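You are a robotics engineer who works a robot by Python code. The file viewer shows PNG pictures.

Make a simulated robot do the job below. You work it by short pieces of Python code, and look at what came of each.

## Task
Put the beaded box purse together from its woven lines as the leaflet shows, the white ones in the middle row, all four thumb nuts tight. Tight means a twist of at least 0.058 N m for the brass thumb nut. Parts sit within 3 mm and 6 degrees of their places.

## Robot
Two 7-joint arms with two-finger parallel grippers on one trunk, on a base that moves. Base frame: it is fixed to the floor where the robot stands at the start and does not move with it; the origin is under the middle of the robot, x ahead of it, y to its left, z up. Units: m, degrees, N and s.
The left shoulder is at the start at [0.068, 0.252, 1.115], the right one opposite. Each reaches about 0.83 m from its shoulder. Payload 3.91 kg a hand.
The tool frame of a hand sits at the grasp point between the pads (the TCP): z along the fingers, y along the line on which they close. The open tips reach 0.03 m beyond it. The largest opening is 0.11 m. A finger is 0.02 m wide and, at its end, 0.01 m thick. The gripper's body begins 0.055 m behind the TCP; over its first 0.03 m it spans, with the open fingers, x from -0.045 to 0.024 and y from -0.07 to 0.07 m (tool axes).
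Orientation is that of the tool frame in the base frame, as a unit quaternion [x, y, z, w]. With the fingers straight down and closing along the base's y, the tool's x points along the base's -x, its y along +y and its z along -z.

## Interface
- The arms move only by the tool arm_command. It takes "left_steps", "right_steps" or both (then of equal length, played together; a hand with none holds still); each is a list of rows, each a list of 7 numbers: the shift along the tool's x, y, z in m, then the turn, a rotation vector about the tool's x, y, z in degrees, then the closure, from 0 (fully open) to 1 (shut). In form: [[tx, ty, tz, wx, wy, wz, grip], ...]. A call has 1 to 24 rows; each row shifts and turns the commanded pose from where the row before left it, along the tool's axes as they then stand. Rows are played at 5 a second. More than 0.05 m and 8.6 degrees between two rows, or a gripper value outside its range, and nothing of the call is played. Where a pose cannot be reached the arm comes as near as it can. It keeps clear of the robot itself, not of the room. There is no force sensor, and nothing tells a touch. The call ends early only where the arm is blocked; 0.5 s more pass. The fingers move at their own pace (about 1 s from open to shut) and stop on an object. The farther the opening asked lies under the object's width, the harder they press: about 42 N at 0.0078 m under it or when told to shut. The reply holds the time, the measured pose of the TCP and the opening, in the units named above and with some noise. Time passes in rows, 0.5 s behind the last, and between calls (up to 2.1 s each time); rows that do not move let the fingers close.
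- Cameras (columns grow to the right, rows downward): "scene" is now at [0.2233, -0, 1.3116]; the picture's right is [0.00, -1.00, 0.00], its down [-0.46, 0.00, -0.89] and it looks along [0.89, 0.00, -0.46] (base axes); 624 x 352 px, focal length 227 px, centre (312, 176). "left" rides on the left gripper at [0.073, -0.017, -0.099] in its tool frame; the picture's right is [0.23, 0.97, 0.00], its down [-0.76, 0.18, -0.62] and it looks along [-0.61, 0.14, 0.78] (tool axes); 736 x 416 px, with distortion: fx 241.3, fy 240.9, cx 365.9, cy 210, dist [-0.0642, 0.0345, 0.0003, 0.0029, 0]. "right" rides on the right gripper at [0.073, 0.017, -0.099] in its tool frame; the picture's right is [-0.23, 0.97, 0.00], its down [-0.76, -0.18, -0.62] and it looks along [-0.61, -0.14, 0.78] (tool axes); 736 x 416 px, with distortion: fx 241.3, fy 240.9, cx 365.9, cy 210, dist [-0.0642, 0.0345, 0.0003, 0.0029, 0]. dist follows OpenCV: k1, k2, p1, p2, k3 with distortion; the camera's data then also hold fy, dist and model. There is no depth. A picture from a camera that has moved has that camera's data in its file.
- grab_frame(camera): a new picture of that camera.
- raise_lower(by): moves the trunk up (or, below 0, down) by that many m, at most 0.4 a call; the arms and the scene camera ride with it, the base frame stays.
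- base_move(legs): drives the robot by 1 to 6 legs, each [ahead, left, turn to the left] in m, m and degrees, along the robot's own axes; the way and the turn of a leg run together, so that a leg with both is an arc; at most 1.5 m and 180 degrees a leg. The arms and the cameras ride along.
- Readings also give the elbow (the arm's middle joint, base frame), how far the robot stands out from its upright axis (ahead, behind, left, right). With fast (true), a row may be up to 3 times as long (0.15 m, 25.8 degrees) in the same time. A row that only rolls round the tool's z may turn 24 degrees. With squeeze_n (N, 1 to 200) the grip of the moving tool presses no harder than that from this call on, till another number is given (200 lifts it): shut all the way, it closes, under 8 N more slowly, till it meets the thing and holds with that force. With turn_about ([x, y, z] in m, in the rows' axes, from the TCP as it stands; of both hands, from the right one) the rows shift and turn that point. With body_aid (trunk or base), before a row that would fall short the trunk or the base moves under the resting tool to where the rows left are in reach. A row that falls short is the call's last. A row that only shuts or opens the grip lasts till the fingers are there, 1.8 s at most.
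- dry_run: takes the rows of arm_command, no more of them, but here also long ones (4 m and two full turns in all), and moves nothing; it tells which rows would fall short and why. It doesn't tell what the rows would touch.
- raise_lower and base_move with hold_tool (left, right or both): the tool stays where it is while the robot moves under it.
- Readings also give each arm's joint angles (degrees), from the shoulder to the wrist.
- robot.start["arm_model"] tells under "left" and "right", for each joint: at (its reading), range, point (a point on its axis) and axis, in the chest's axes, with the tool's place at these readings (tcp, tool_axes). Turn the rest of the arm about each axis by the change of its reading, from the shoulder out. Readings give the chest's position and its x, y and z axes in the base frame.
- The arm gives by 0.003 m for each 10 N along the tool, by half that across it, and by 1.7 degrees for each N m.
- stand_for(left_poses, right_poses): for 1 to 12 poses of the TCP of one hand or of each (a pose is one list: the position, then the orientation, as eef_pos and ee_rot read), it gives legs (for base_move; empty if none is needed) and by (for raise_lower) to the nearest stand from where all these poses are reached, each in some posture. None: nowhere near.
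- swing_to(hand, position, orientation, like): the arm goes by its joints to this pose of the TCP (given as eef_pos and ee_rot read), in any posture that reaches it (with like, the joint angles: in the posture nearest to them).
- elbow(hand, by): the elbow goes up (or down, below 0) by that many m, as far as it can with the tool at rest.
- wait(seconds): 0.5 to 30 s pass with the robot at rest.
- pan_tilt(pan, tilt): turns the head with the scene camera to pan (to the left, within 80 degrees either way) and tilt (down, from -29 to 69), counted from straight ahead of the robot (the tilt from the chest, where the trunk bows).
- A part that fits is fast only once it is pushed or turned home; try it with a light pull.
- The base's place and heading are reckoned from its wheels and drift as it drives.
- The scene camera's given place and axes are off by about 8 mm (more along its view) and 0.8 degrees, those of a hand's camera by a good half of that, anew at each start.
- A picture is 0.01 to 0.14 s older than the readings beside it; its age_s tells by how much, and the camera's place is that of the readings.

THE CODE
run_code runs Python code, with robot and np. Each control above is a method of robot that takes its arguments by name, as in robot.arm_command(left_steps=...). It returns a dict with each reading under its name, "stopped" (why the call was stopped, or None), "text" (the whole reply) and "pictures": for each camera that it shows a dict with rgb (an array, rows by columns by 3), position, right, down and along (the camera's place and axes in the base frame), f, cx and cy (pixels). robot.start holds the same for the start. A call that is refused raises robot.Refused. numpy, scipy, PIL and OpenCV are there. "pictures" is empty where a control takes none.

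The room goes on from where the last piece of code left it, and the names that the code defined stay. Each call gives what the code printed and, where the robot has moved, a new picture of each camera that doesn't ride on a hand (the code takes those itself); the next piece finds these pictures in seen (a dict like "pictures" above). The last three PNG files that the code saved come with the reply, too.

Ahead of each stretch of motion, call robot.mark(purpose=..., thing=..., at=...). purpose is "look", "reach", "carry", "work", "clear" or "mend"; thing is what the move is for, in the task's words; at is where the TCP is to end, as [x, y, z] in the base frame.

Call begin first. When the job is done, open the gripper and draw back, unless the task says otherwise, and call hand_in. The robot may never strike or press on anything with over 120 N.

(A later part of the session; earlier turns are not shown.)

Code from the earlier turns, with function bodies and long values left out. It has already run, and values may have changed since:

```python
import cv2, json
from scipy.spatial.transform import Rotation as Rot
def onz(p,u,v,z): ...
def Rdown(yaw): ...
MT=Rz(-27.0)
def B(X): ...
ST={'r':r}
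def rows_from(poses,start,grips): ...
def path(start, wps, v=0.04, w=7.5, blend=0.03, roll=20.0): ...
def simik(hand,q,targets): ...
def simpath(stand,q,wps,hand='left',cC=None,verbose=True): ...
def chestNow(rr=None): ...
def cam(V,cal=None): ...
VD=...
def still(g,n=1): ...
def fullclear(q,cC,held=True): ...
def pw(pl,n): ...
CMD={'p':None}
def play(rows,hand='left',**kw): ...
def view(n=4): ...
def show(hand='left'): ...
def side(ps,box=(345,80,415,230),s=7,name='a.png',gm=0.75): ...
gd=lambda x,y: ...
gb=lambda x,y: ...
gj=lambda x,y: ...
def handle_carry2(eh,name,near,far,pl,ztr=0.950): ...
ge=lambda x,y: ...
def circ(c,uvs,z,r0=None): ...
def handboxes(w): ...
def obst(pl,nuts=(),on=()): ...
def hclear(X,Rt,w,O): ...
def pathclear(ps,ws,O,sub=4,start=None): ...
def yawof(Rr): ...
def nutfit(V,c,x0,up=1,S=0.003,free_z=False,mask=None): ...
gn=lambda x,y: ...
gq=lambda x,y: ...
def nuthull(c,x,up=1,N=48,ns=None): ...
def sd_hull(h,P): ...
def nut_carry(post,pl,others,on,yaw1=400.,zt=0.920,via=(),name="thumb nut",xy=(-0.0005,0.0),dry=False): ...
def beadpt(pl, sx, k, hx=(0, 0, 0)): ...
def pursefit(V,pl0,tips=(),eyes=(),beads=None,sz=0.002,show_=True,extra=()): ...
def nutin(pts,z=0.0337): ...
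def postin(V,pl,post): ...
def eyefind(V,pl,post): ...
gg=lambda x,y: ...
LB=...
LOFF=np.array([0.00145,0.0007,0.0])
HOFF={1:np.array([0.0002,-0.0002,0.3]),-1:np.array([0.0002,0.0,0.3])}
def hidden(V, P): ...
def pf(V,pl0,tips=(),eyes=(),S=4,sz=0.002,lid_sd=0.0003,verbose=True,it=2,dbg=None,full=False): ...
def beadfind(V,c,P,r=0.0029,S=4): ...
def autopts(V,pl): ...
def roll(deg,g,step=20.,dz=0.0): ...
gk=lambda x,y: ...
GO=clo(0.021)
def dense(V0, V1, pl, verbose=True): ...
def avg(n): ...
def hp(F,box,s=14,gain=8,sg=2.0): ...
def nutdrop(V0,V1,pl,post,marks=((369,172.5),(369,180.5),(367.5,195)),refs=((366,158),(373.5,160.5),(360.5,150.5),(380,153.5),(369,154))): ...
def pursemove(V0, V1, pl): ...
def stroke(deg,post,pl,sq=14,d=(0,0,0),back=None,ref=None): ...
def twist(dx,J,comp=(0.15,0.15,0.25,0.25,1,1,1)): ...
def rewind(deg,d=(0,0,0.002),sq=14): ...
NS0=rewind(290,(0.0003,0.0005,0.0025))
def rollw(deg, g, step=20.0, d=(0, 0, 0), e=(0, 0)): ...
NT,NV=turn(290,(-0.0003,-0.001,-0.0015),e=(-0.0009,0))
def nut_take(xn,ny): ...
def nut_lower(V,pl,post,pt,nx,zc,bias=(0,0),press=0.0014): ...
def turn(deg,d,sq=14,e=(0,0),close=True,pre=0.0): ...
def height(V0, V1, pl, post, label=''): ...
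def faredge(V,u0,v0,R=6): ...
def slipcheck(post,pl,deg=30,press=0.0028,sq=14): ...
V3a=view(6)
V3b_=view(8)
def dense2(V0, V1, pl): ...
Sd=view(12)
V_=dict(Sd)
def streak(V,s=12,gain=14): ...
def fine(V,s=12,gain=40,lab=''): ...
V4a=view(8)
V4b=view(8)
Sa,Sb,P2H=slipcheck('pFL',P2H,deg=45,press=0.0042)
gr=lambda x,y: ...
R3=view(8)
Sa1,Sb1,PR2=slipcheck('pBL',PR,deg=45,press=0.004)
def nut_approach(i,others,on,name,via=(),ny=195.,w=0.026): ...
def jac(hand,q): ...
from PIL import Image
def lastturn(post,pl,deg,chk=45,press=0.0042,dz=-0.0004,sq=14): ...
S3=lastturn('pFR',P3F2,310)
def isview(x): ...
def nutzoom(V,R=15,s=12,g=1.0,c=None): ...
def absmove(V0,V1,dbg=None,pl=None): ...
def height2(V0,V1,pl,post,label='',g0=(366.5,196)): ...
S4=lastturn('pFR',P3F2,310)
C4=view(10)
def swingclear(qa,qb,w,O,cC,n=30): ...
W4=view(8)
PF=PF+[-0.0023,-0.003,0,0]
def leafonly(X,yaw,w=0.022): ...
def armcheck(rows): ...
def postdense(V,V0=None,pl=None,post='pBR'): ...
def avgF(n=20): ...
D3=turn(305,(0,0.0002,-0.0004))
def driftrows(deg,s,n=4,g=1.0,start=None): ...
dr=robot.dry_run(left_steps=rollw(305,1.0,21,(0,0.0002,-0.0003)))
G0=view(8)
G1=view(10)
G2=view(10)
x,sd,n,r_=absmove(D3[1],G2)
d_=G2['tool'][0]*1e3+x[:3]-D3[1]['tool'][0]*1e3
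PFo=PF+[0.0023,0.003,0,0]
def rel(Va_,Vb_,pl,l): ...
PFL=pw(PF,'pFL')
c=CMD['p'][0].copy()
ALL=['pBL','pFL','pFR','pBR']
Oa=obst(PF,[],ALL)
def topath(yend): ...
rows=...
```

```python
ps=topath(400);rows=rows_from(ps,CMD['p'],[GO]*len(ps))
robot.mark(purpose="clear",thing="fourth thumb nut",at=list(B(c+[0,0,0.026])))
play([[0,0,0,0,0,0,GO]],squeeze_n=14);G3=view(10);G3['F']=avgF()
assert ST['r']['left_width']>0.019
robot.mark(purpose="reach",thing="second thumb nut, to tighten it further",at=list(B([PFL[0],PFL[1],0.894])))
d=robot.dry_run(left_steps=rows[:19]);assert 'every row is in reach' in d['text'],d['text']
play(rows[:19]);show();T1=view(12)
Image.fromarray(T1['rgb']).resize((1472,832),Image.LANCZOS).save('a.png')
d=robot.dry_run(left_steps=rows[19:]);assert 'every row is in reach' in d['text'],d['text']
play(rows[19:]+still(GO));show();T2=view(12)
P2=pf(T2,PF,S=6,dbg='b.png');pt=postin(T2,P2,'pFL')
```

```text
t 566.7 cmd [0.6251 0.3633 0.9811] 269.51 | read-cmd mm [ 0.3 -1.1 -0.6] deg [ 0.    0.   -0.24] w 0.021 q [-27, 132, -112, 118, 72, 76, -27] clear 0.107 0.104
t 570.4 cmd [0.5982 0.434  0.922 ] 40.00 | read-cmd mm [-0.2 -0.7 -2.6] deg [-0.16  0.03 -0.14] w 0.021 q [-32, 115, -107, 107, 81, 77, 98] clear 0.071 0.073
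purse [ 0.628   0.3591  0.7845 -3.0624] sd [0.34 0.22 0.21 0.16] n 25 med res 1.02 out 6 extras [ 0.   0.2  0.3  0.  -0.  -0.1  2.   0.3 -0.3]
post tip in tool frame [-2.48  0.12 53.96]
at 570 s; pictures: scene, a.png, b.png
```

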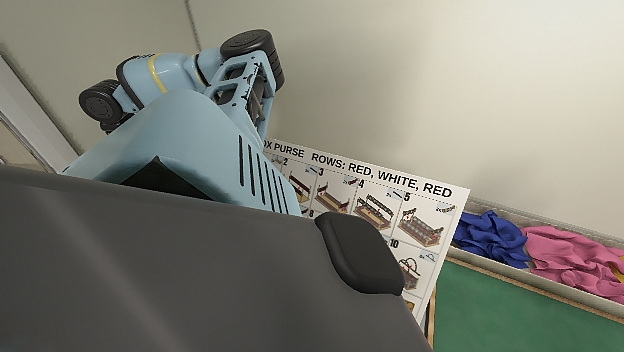

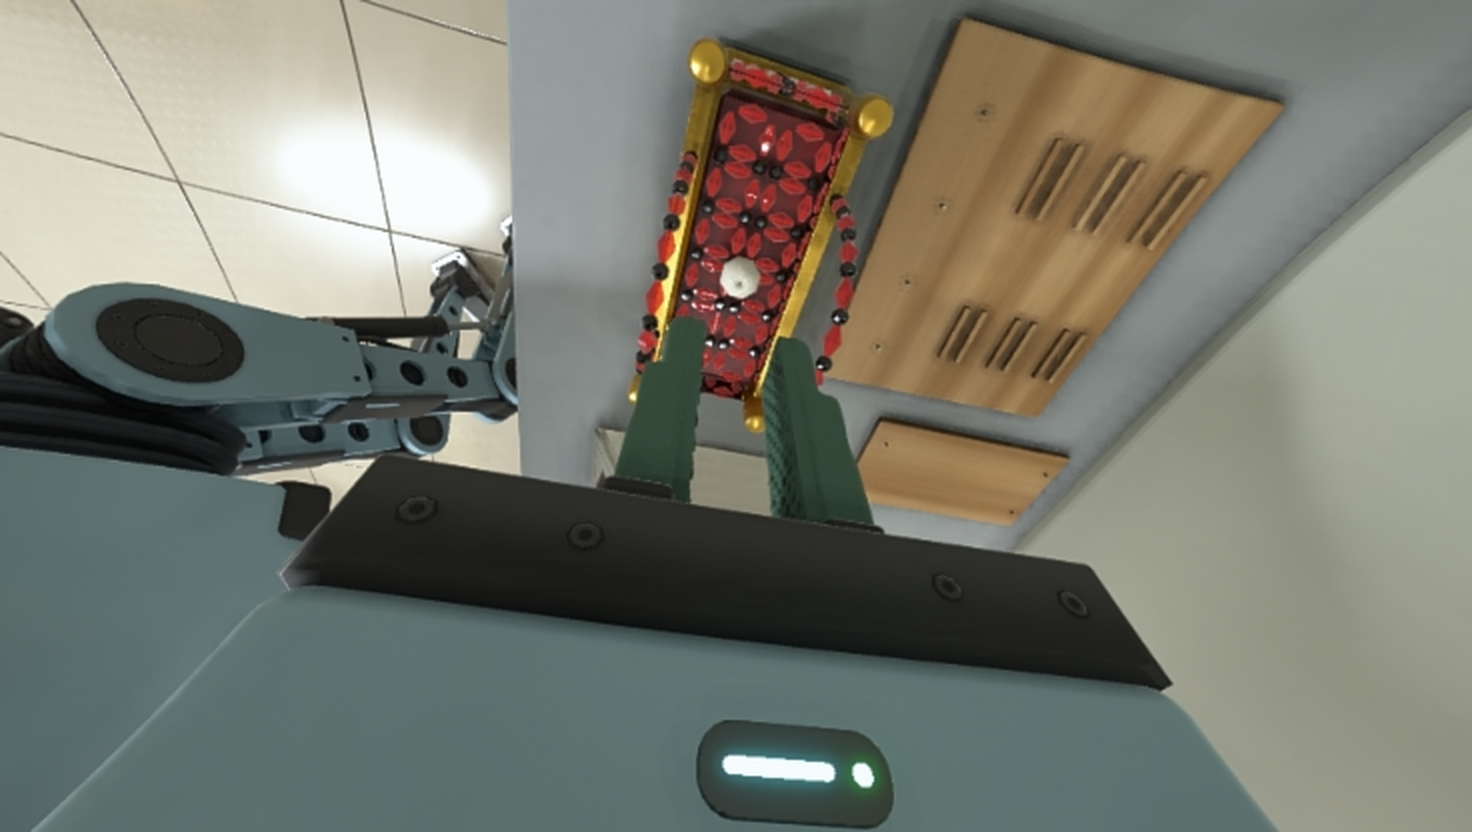

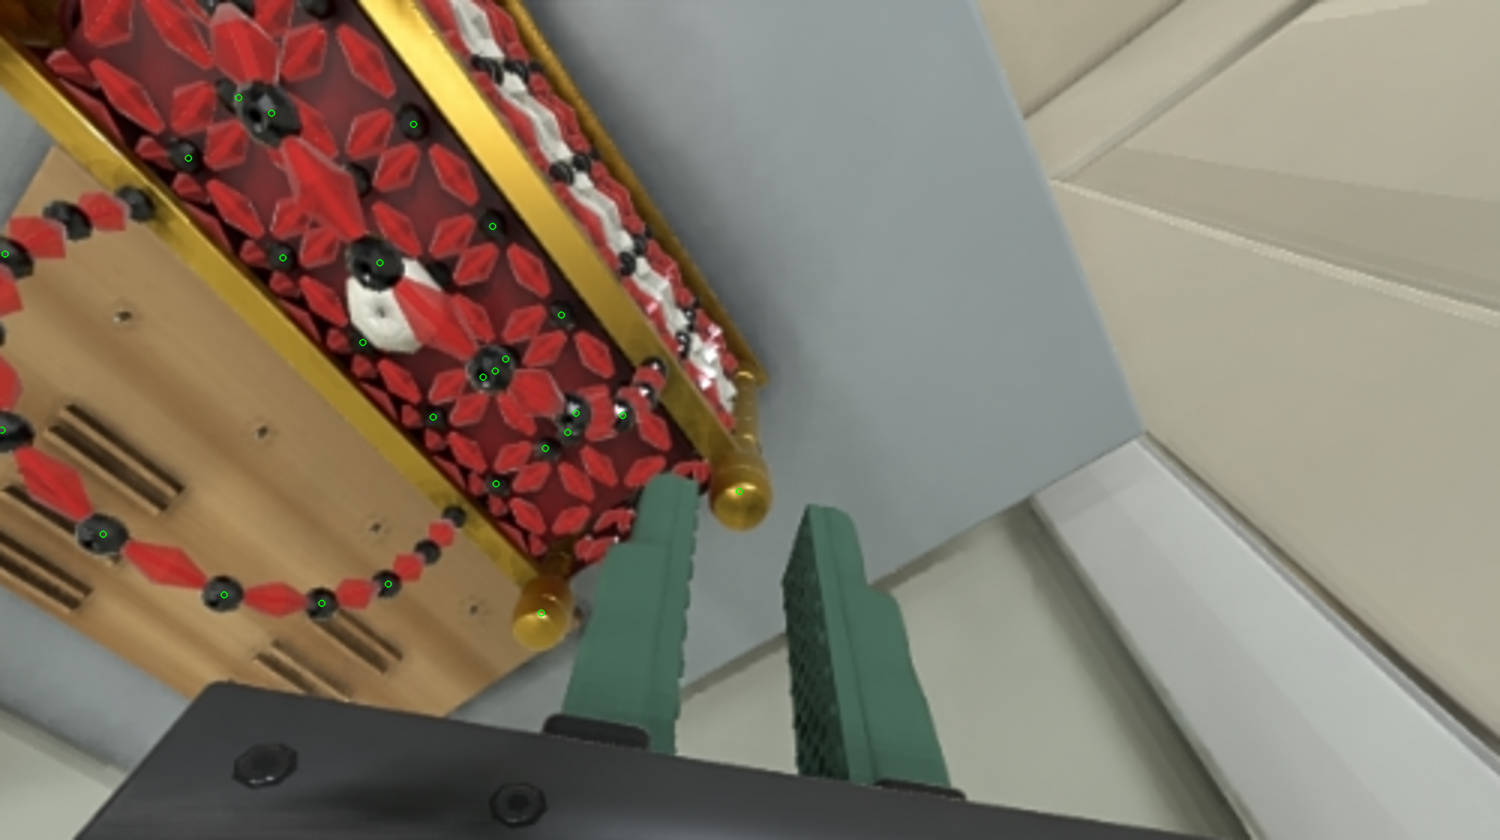

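```python
play([[-0.0020,-0.0002,0.008,0,0,0,GO],[0,0,0.008,0,0,0,GO],[0,0,0.007,0,0,0,GO],[0,0,0.004,0,0,0,GO]]+still(GO));show();H0=view(10);H0['F']=avgF()
P2=pf(H0,P2,S=4,dbg='b.png');pt=postin(H0,P2,'pFL');print('edge',np.round(faredge(H0,367,196),2))
side([H0,V4a],box=(335,145,405,215),s=9,name='a.png',gm=0.7)
```

```text
t 571.6 cmd [0.5999 0.4351 0.895 ] 40.00 | read-cmd mm [ 0.3 -1.  -1.2] deg [-0.16  0.03 -0.26] w 0.021 q [-31, 114, -103, 106, 82, 72, 98] clear 0.068 0.072
purse [ 0.6268  0.3593  0.785  -2.8794] sd [0.5  0.32 0.22 0.25] n 23 med res 1.40 out 8 extras [-0.4  0.6 -0.5  0.2 -0.  -0.1  2.1  0.1 -0.1]
post tip in tool frame [ 0.51  1.37 26.51]
edge [368.47 194.79]
at 572 s; pictures: scene, b.png, a.png
```

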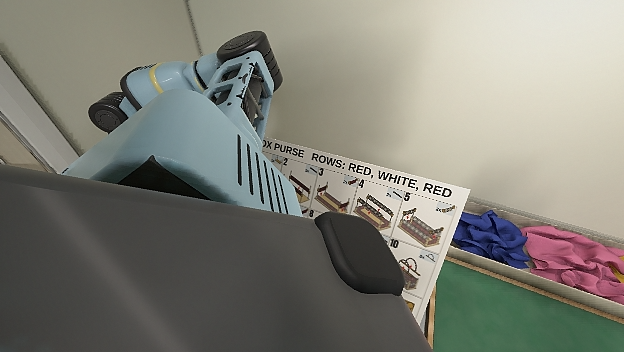

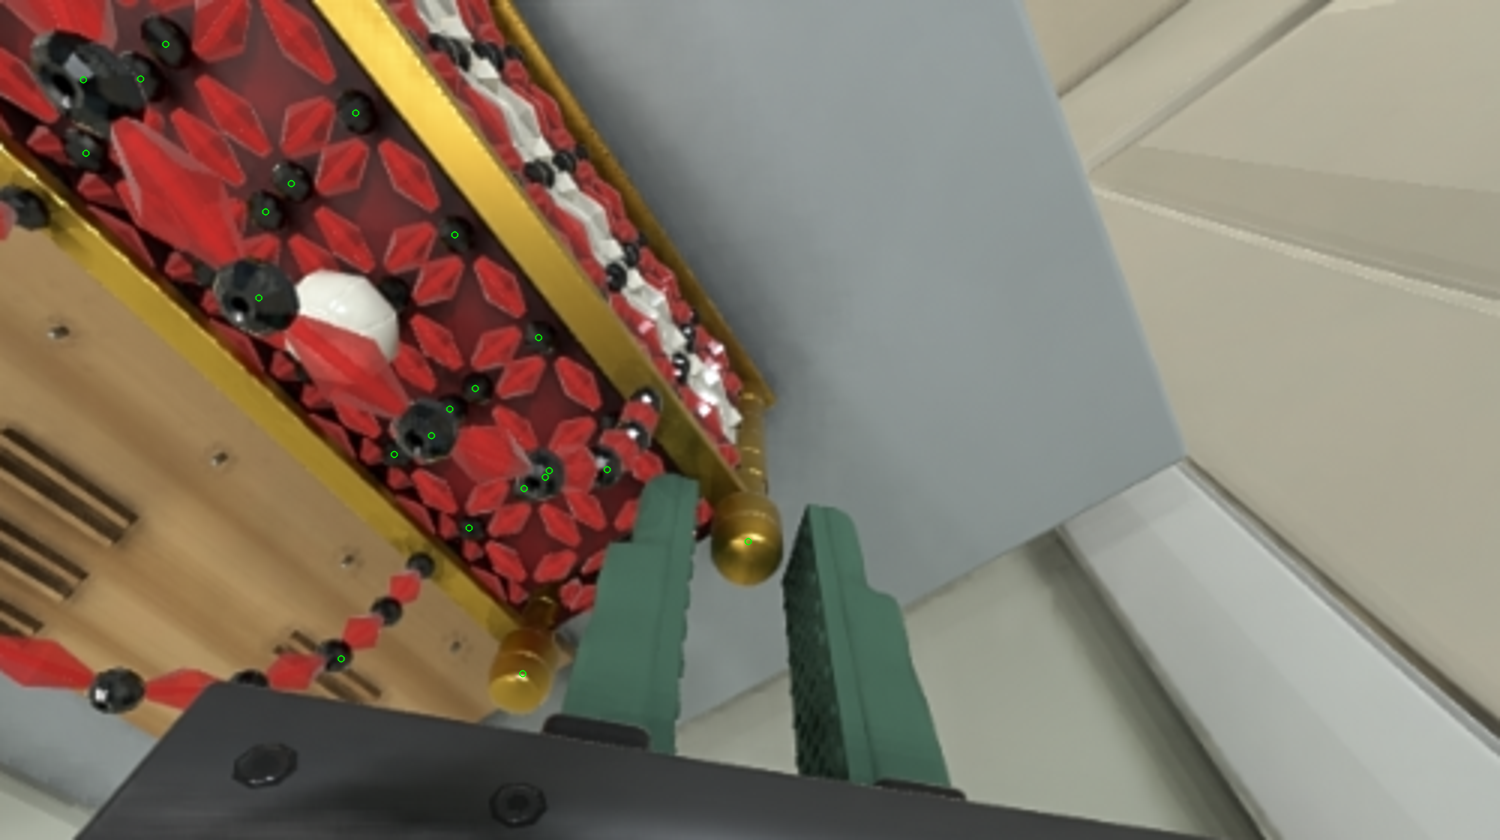

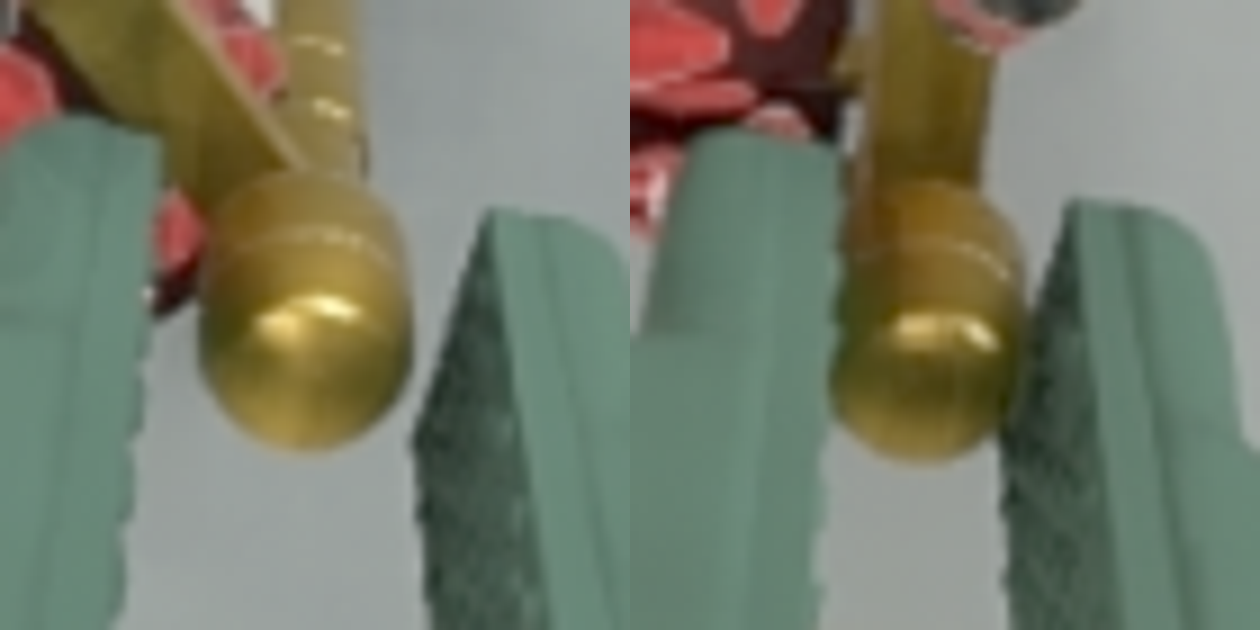

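```python
Of=obst(P2,[],['pBL','pFR','pBR']);Pn=pw(P2,'pFL');Of=Of[np.linalg.norm(Of[:,:2]-Pn[:2],axis=1)>0.025];X0=CMD['p'][0]
print([(y,round(hclear(X0+s*Rdown(y)[:,0],Rdown(y),0.021,Of)[0]*1e3)) for y,s in [(300,0),(270,0),(240,0),(180,0),(165,0.001),(150,0.002),(135,0.003)]])
dr=robot.dry_run(left_steps=rollw(265,1.0,21,(0,0,-0.0003)));assert 'every row is in reach' in dr['text']
robot.mark(purpose="work",thing="second thumb nut",at=list(B(X0)))
play([[0,0,0,0,0,0,1.0]],squeeze_n=14);H1=view(10)
play(rollw(220,1.0,21,(0,0,-0.0003)),squeeze_n=14);show();H2=view(10)
play(driftrows(45,0.003)+still(1.0),squeeze_n=14);show();H3=view(10)
print('edges',[np.round(faredge(v,367,197),1) for v in (H1,H2,H3)])
side([H1,H2,H3,Sb],box=(335,145,405,215),s=6,name='a.png',gm=0.7)
```

```text
[(300, 10), (270, 16), (240, 12), (180, 5), (165, 5), (150, 4), (135, 5)]
t 575.3 cmd [0.5999 0.4351 0.8947] 180.00 | read-cmd mm [ 0.7 -0.  -0.8] deg [-0.22 -0.05 -0.07] w 0.0141 q [-23, 115, -108, 106, 80, 69, -121] clear 0.082 0.071
t 576.5 cmd [0.602  0.433  0.8947] 135.00 | read-cmd mm [ 0.7  0.4 -1.3] deg [ 0.42 -0.3  -0.34] w 0.0142 q [-19, 116, -109, 107, 79, 66, -166] clear 0.091 0.075
edges [array([367.5, 194.8]), array([368.2, 195.8]), array([365.9, 199.7])]
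at 576 s; pictures: scene, a.png
```

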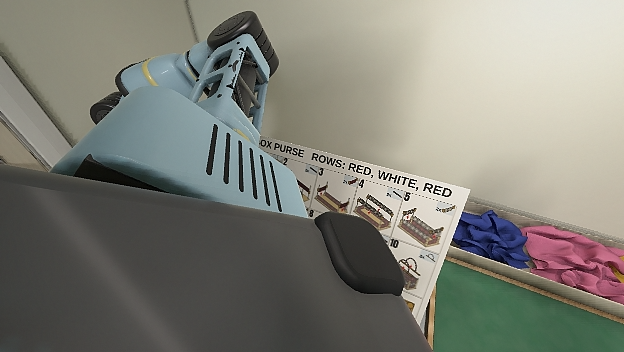

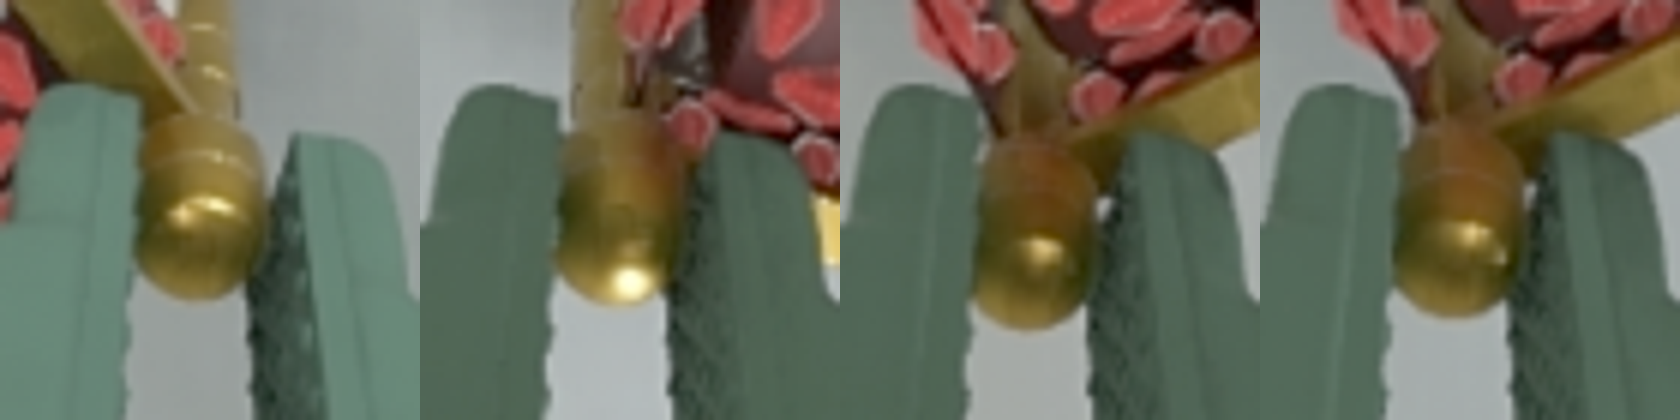

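```python
for nm,v,pl in [('T1',T1,PF),('T2',T2,PF),('H0',H0,PF),('H2',H2,PF),('H3',H3,PF),('C4',C4,PFo),('S4[1]',S4[1],PFo),('G1',G1,PF)]:
    print(nm,end=' ');p_=pf(v,pl,S=6,verbose=False,lid_sd=0.002);pf(v,p_,S=2,lid_sd=0.002)
print(LOFF,HOFF,np.round(LB,4))
im=Image.fromarray(T1['rgb']).crop((290,10,470,225)).resize((1080,1290),Image.LANCZOS);im.save('a.png')
Image.fromarray(H3['rgb']).resize((1472,832),Image.LANCZOS).save('b.png')
```

```text
T1 purse [ 0.6277  0.3581  0.7865 -2.7003] sd [0.52 0.32 0.62 0.33] n 24 med res 0.66 out 1 extras [ 0.  -0.1 -0.5  0.4 -0.1  0.4  1.1 -0.4 -0.6]
T2 purse [ 0.6276  0.3593  0.7846 -3.0007] sd [0.38 0.24 0.21 0.17] n 25 med res 1.14 out 6 extras [ 0.2 -0.   0.5  0.2 -0.2  0.2  2.5  0.1 -0.4]
H0 purse [ 0.6263  0.3597  0.7849 -2.6685] sd [0.43 0.26 0.21 0.25] n 24 med res 1.53 out 11 extras [ 0.   0.  -0.   0.4 -0.2  0.3  2.8 -0.3 -0.4]
H2 purse [ 0.6264  0.3583  0.785  -4.3822] sd [0.49 0.33 0.24 0.31] n 22 med res 1.01 out 8 extras [ 0.  -0.2 -0.1  0.4  0.1  0.8  1.1 -1.1  0.7]
H3 purse [ 0.6265  0.3586  0.7858 -3.9427] sd [0.36 0.25 0.28 0.2 ] n 22 med res 0.91 out 5 extras [ 0.1 -0.1  0.5  0.3 -0.   1.   1.  -0.6  0.2]
C4 purse [ 0.628   0.3599  0.7835 -2.4985] sd [0.7  0.51 0.26 0.44] n 19 med res 1.10 out 1 extras [ 0.2 -0.2  0.2  0.2 -0.   0.3  1.4  1.3 -0.1]
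S4[1] purse [ 0.6284  0.36    0.7833 -1.8759] sd [0.43 0.3  0.3  0.19] n 24 med res 0.58 out 6 extras [ 0.1  0.1 -1.7  0.3 -0.3  0.6  0.3  0.8 -0.7]
G1 purse [ 0.6265  0.3589  0.7835 -3.4579] sd [0.62 0.58 0.47 0.28] n 9 med res 0.42 out 0 extras [ 0.2 -0.2  0.4  0.2 -0.   0.3 -0.6  1.2  0.4]
[0.0014 0.0007 0.    ] {1: array([ 0.0002, -0.0002,  0.3   ]), -1: array([0.0002, 0.    , 0.3   ])} [[-0.0212  0.0437  0.0683]
 [-0.0038  0.0437  0.0683]
 [ 0.0038  0.0437  0.0683]
 [ 0.0212  0.0437  0.0683]
 [-0.0212  0.0218  0.0683]
 [-0.0038  0.0218  0.0683]
 [ 0.0038  0.0218  0.0683]
 [ 0.0212  0.0218  0.0683]
 [-0.0212  0.      0.0683]
 [ 0.0212  0.      0.0683]
 [-0.0212 -0.0218  0.0683]
 [-0.0038 -0.0218  0.0683]
 [ 0.0038 -0.0218  0.0683]
 [ 0.0212 -0.0218  0.0683]
 [-0.0212 -0.0437  0.0683]
 [-0.0038 -0.0437  0.0683]
 [ 0.0038 -0.0437  0.0683]
 [ 0.0212 -0.0437  0.0683]]
at 576 s; pictures: a.png, b.png
```

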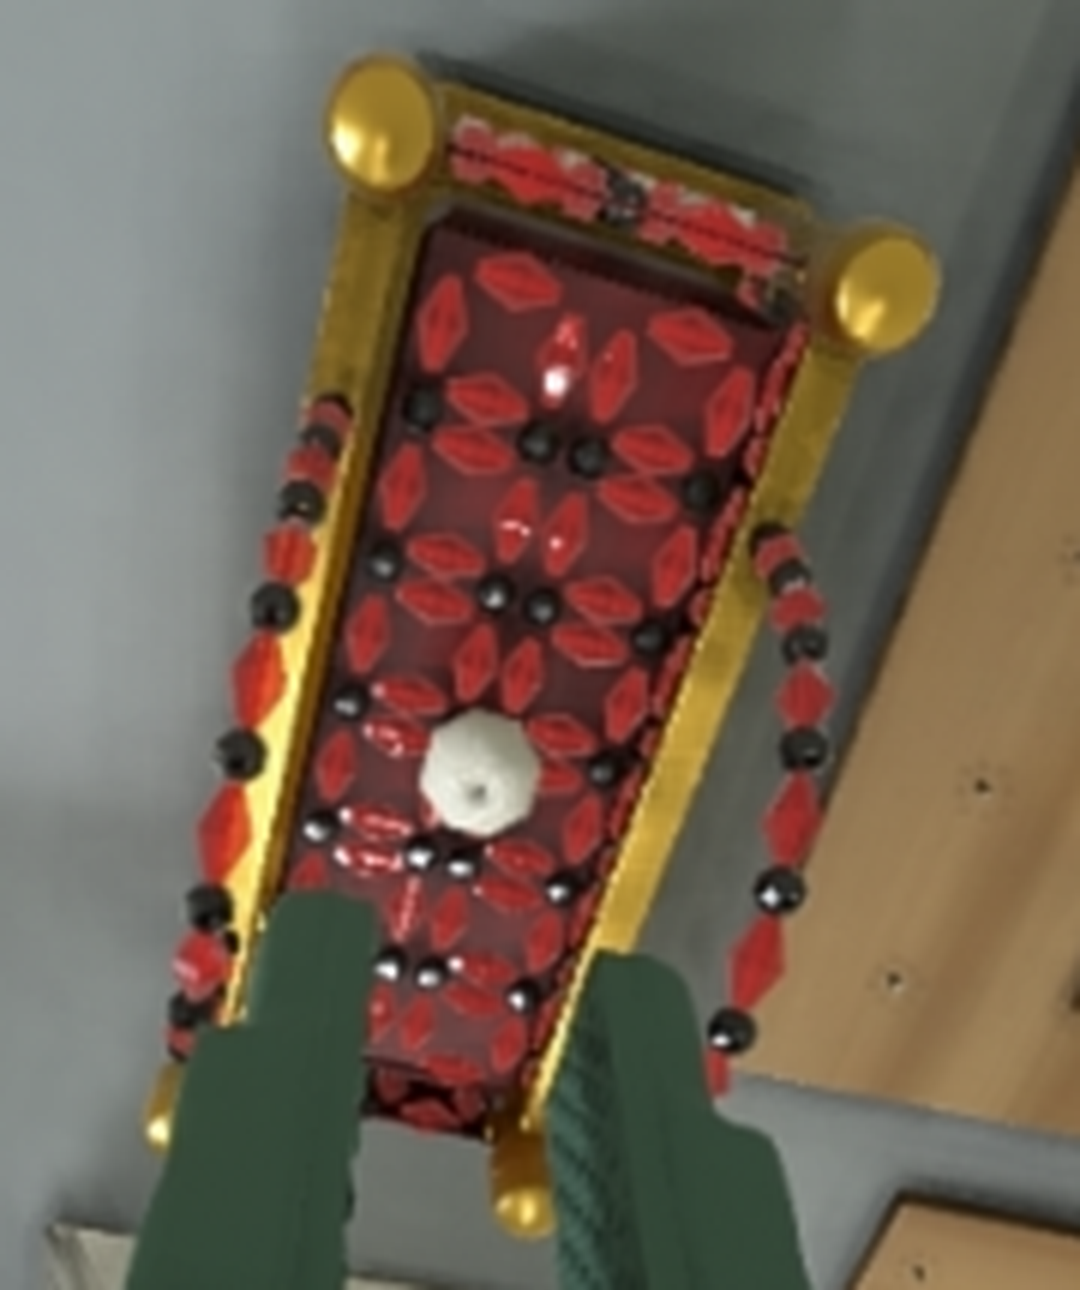

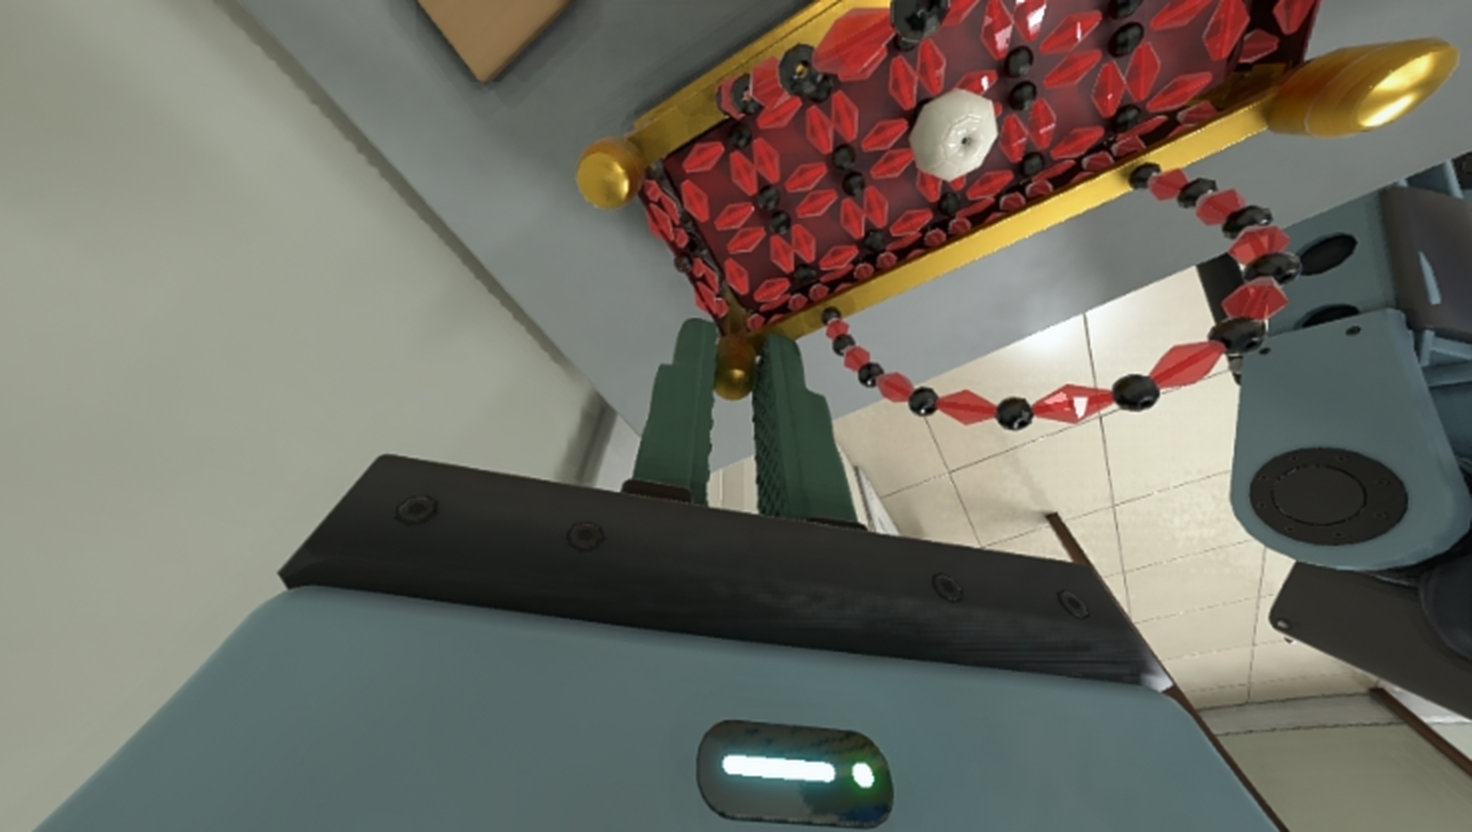

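```python
names=[k for k,v in globals().items() if isinstance(v,dict) and 'rgb' in v]
print(len(names),names[:80])
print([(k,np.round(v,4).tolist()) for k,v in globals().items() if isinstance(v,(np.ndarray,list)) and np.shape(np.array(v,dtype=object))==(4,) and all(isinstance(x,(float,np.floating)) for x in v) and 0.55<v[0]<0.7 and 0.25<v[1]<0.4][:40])
print(MT)
```

```text
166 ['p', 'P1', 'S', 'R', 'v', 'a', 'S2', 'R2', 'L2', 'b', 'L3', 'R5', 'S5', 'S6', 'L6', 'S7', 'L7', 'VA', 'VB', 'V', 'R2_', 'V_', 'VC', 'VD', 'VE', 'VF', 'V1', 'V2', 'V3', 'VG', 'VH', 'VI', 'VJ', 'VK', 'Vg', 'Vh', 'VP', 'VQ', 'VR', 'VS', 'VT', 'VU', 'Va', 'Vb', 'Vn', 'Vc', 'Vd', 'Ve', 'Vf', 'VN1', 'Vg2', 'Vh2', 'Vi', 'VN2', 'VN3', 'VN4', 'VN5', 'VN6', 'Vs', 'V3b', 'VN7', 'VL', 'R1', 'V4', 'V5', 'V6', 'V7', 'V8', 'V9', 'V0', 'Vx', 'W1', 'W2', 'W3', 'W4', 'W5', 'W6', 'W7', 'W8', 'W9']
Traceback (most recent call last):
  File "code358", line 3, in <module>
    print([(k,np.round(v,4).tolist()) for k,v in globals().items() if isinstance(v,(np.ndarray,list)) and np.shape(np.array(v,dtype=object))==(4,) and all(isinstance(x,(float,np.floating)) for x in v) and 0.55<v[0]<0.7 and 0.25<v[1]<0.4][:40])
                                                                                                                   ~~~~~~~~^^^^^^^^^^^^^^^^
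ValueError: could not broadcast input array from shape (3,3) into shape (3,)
at 576 s; pictures: none, as the robot has not moved
```

```python
early=[k for k in ['P1','S','R','S2','R2','L2','L3','R5','S5','S6','L6','S7','L7','VA','VB','VC','VD','VE','VF','VG','VH','VI','VJ','VK'] if k in globals() and isinstance(globals()[k],dict)]
ims=[]
for k in early[:20]:
    v=globals()[k];im=cv2.resize(v['rgb'],(368,208),interpolation=cv2.INTER_AREA).copy();cv2.putText(im,k,(4,18),cv2.FONT_HERSHEY_SIMPLEX,0.7,(0,255,0),2);ims.append(im)
    print(k,np.round(v['position'],3),'tool' in v and np.round(v['tool'][0],3))
while len(ims)%4: ims.append(ims[0]*0)
Image.fromarray(np.vstack([np.hstack(ims[i:i+4]) for i in range(0,len(ims),4)])).save('a.png')
```

```text
P1 [ 0.223 -0.     1.312] False
S [ 0.223 -0.     1.312] False
R [ 0.314 -0.176  1.217] False
S2 [ 0.288 -0.135  1.312] False
R2 [ 0.645 -0.091  0.996] [0.594 0.288 0.894]
L2 [ 0.316 -0.008  1.239] False
L3 [ 0.691 -0.072  1.21 ] [0.721 0.267 1.111]
R5 [ 0.278 -0.419  1.218] False
S5 [ 0.17  -0.184  1.308] False
S6 [ 0.279 -0.231  1.29 ] False
L6 [ 0.602 -0.517  1.21 ] [ 0.841 -0.214  1.111]
S7 [ 0.255 -0.266  1.29 ] False
L7 [ 0.487 -0.63   1.211] [ 0.779 -0.386  1.111]
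VA [ 0.678 -0.41   1.151] [ 0.853 -0.016  1.051]
VB [ 0.707 -0.447  1.149] [ 0.855 -0.006  1.05 ]
VC [ 0.898 -0.196  1.13 ] [0.829 0.278 1.031]
VD [0.846 0.003 1.06 ] [0.68  0.37  0.961]
VE [0.756 0.127 1.014] [0.631 0.383 0.915]
VF [0.757 0.129 0.925] [0.63  0.385 0.826]
VG [0.77  0.17  1.015] [0.623 0.428 0.916]
at 576 s; pictures: a.png
```

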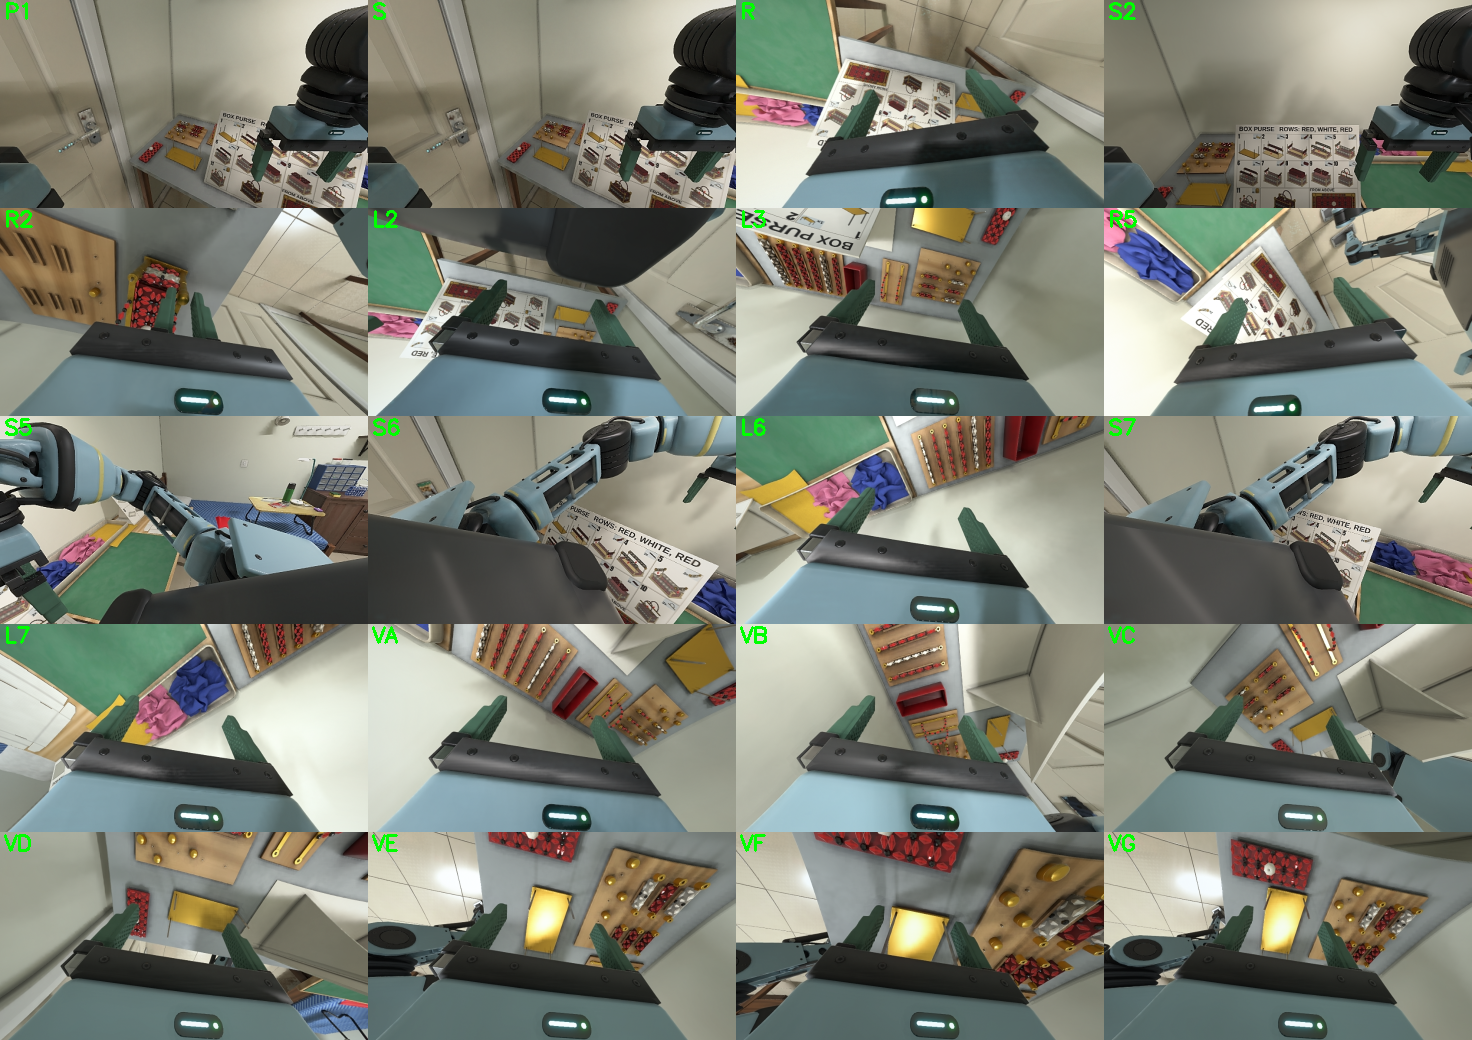

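```python
def zoomat(V,pts,R=9,s=14):
    out=[]
    for u,v in pts:
        u0,v0=int(round(u))-R,int(round(v))-R;im=cv2.resize(V['rgb'][v0:v0+2*R+1,u0:u0+2*R+1],None,fx=s,fy=s,interpolation=cv2.INTER_CUBIC).copy()
        cv2.circle(im,(int((u-u0+0.5)*s),int((v-v0+0.5)*s)),3,(0,255,0),1);cv2.putText(im,'%.1f,%.1f'%(u,v),(2,12),cv2.FONT_HERSHEY_SIMPLEX,0.45,(0,255,255),1);out.append(im)
    return np.hstack(out)
Image.fromarray(VD['rgb']).crop((240,30,560,230)).resize((1600,1000),Image.LANCZOS).save('a.png')
Image.fromarray(W4['rgb']).crop((140,50,500,230)).resize((1800,900),Image.LANCZOS).save('b.png')
```

```text
at 576 s; pictures: a.png, b.png
```

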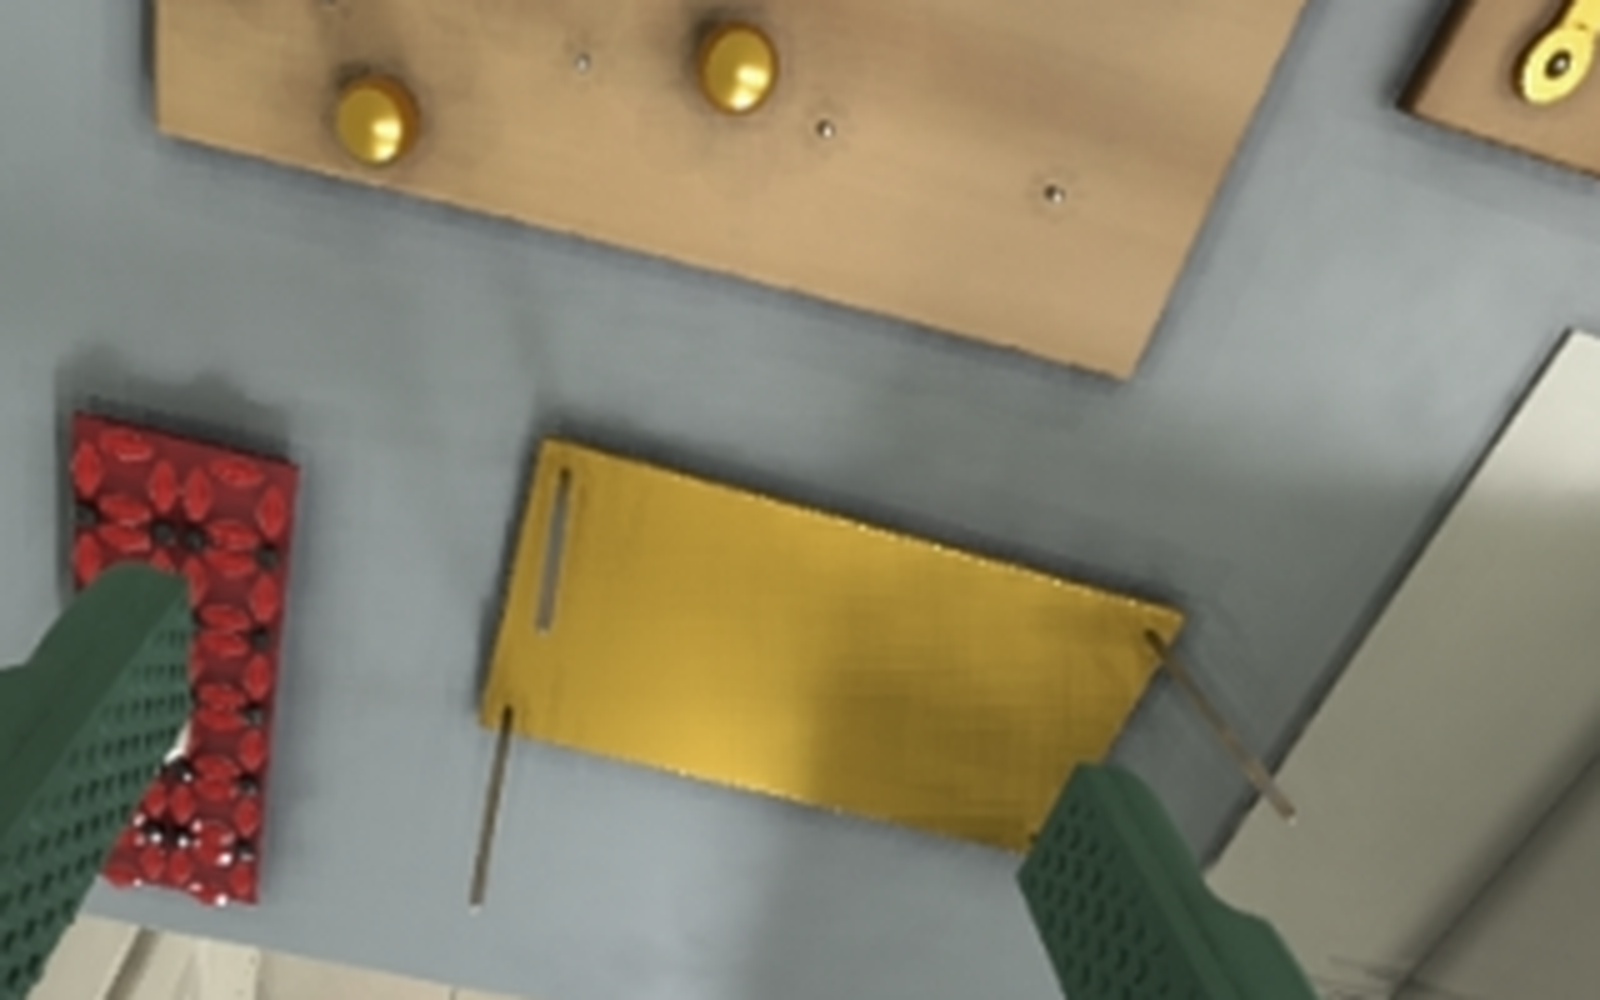

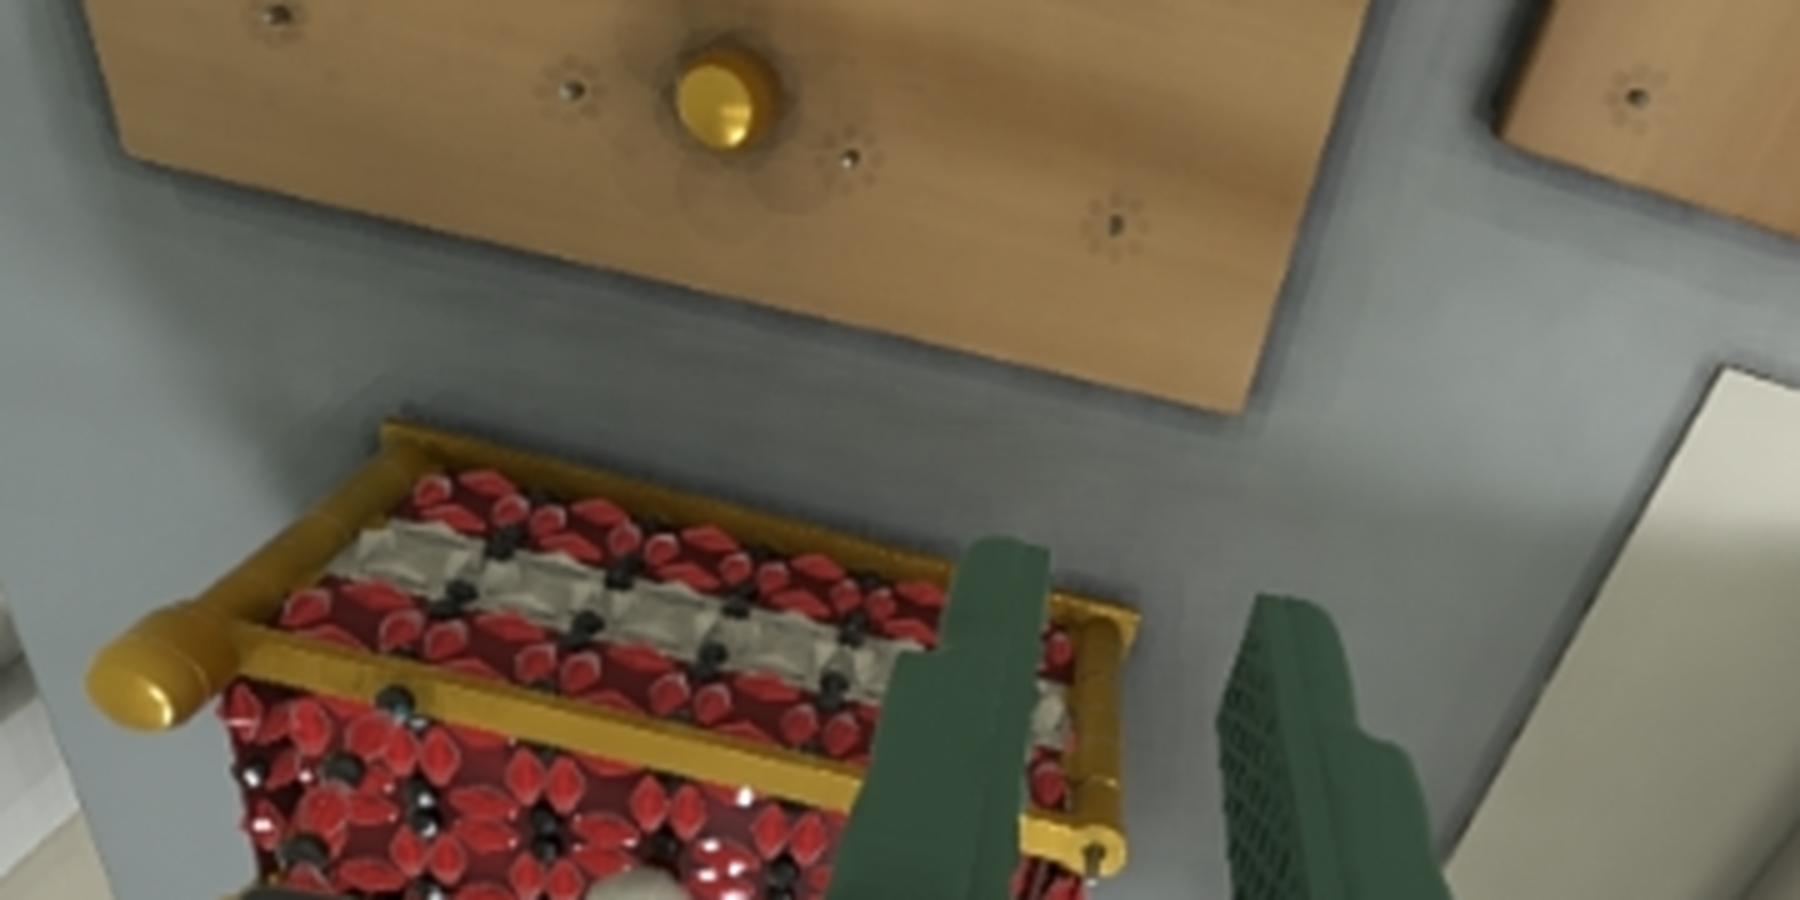

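```python
def pts(V,o,L): return np.array([onz(cam(V),o[0]+u/5-0.5,o[1]+v/5-0.5,z)[:2] for u,v,z in L])
A_=pts(VD,(240,30),[(160,130,0.7845),(1126,378,0.7845),(1573,330,0.782),(1409,107,0.7845),(545,440,0.7828),(1187,617,0.7828)])
B_=pts(W4,(140,50),[(125,151,0.7845),(1241,413,0.7845),(1726,367,0.782),(1502,138,0.7845),(385,426,0.7828),(1140,616,0.7828)])
print(A_.round(4));print(B_.round(4));print(((B_-A_)*1e3).round(1))
M,_=cv2.estimateAffinePartial2D(B_[:4].astype(np.float32)*1e3,A_[:4].astype(np.float32)*1e3,method=cv2.LMEDS)
Bm=(B_*1e3)@M[:,:2].T+M[:,2];print((Bm-A_*1e3).round(1))
def ctr(P):
    d=P[4]-P[5];d/=np.linalg.norm(d);return (P[4]+P[5])/2+np.array([-d[1],d[0]])*38,np.degrees(np.arctan2(-d[0],d[1]))
print(ctr(A_*1e3),ctr(Bm),ctr(B_*1e3))
```

```text
[[0.7112 0.4748]
 [0.7108 0.2666]
 [0.7427 0.1751]
 [0.7703 0.2364]
 [0.6674 0.3884]
 [0.6617 0.2244]]
[[0.7139 0.477 ]
 [0.7147 0.2697]
 [0.7465 0.1797]
 [0.7731 0.2401]
 [0.671  0.4387]
 [0.6647 0.2777]]
[[ 2.7  2.2]
 [ 3.9  3.2]
 [ 3.8  4.6]
 [ 2.8  3.7]
 [ 3.6 50.3]
 [ 3.  53.3]]
[[-0.   0.2]
 [ 0.3 -0.3]
 [ 0.1  0.3]
 [-0.4 -0.2]
 [ 0.4 48.2]
 [-0.9 50. ]]
(array([626.5817, 307.7266]), np.float64(-1.9975290163670179)) (array([626.36  , 357.1886]), np.float64(-2.4994525394093743)) (array([629.8756, 359.6881]), np.float64(-2.2618119078963907))
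at 576 s; pictures: none, as the robot has not moved
```

```python
X0,R0=CMD['p'];ps=[(X0+np.array([0,-d_,0]),R0) for d_ in (0.002,0.006,0.0105,0.015,0.0185,0.020)]
rows=rows_from(ps,CMD['p'],[1.0]*len(ps))+still(1.0)
d=robot.dry_run(left_steps=rows);assert 'every row is in reach' in d['text'],d['text']
robot.mark(purpose="work",thing="purse, slid back toward the base plate's first place",at=list(B(ps[-1][0])))
play(rows,squeeze_n=14);show();H4=view(10)
Pe=pf(H4,np.array([0.6265,0.3386,0.785,-3.5]),S=7,dbg='b.png');Pe=pf(H4,Pe,S=3,lid_sd=0.002);postin(H4,Pe,'pFL');print('edge',np.round(faredge(H4,366,199),1))
side([H3,H4],box=(335,145,405,215),s=8,name='a.png',gm=0.7)
```

```text
t 578.0 cmd [0.602  0.413  0.8947] 135.00 | read-cmd mm [-1.9 -0.6 -0.5] deg [ 0.36  0.06 -0.18] w 0.0142 q [-22, 118, -106, 111, 80, 65, -167] clear 0.090 0.054
purse [ 0.6283  0.3394  0.7856 -2.0059] sd [0.27 0.27 0.22 0.18] n 23 med res 1.11 out 7 extras [ 0.1 -0.   0.6  0.6  0.2  0.7  1.2 -0.1  0.2]
purse [ 0.6288  0.3397  0.7857 -2.1212] sd [0.36 0.26 0.23 0.2 ] n 23 med res 1.11 out 7 extras [ 0.  -0.1  0.1  0.4 -0.1  0.5  0.7 -0.4  0.3]
post tip in tool frame [-3.69 -0.26 25.52]
edge [365.8 200.1]
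at 578 s; pictures: scene, b.png, a.png
```

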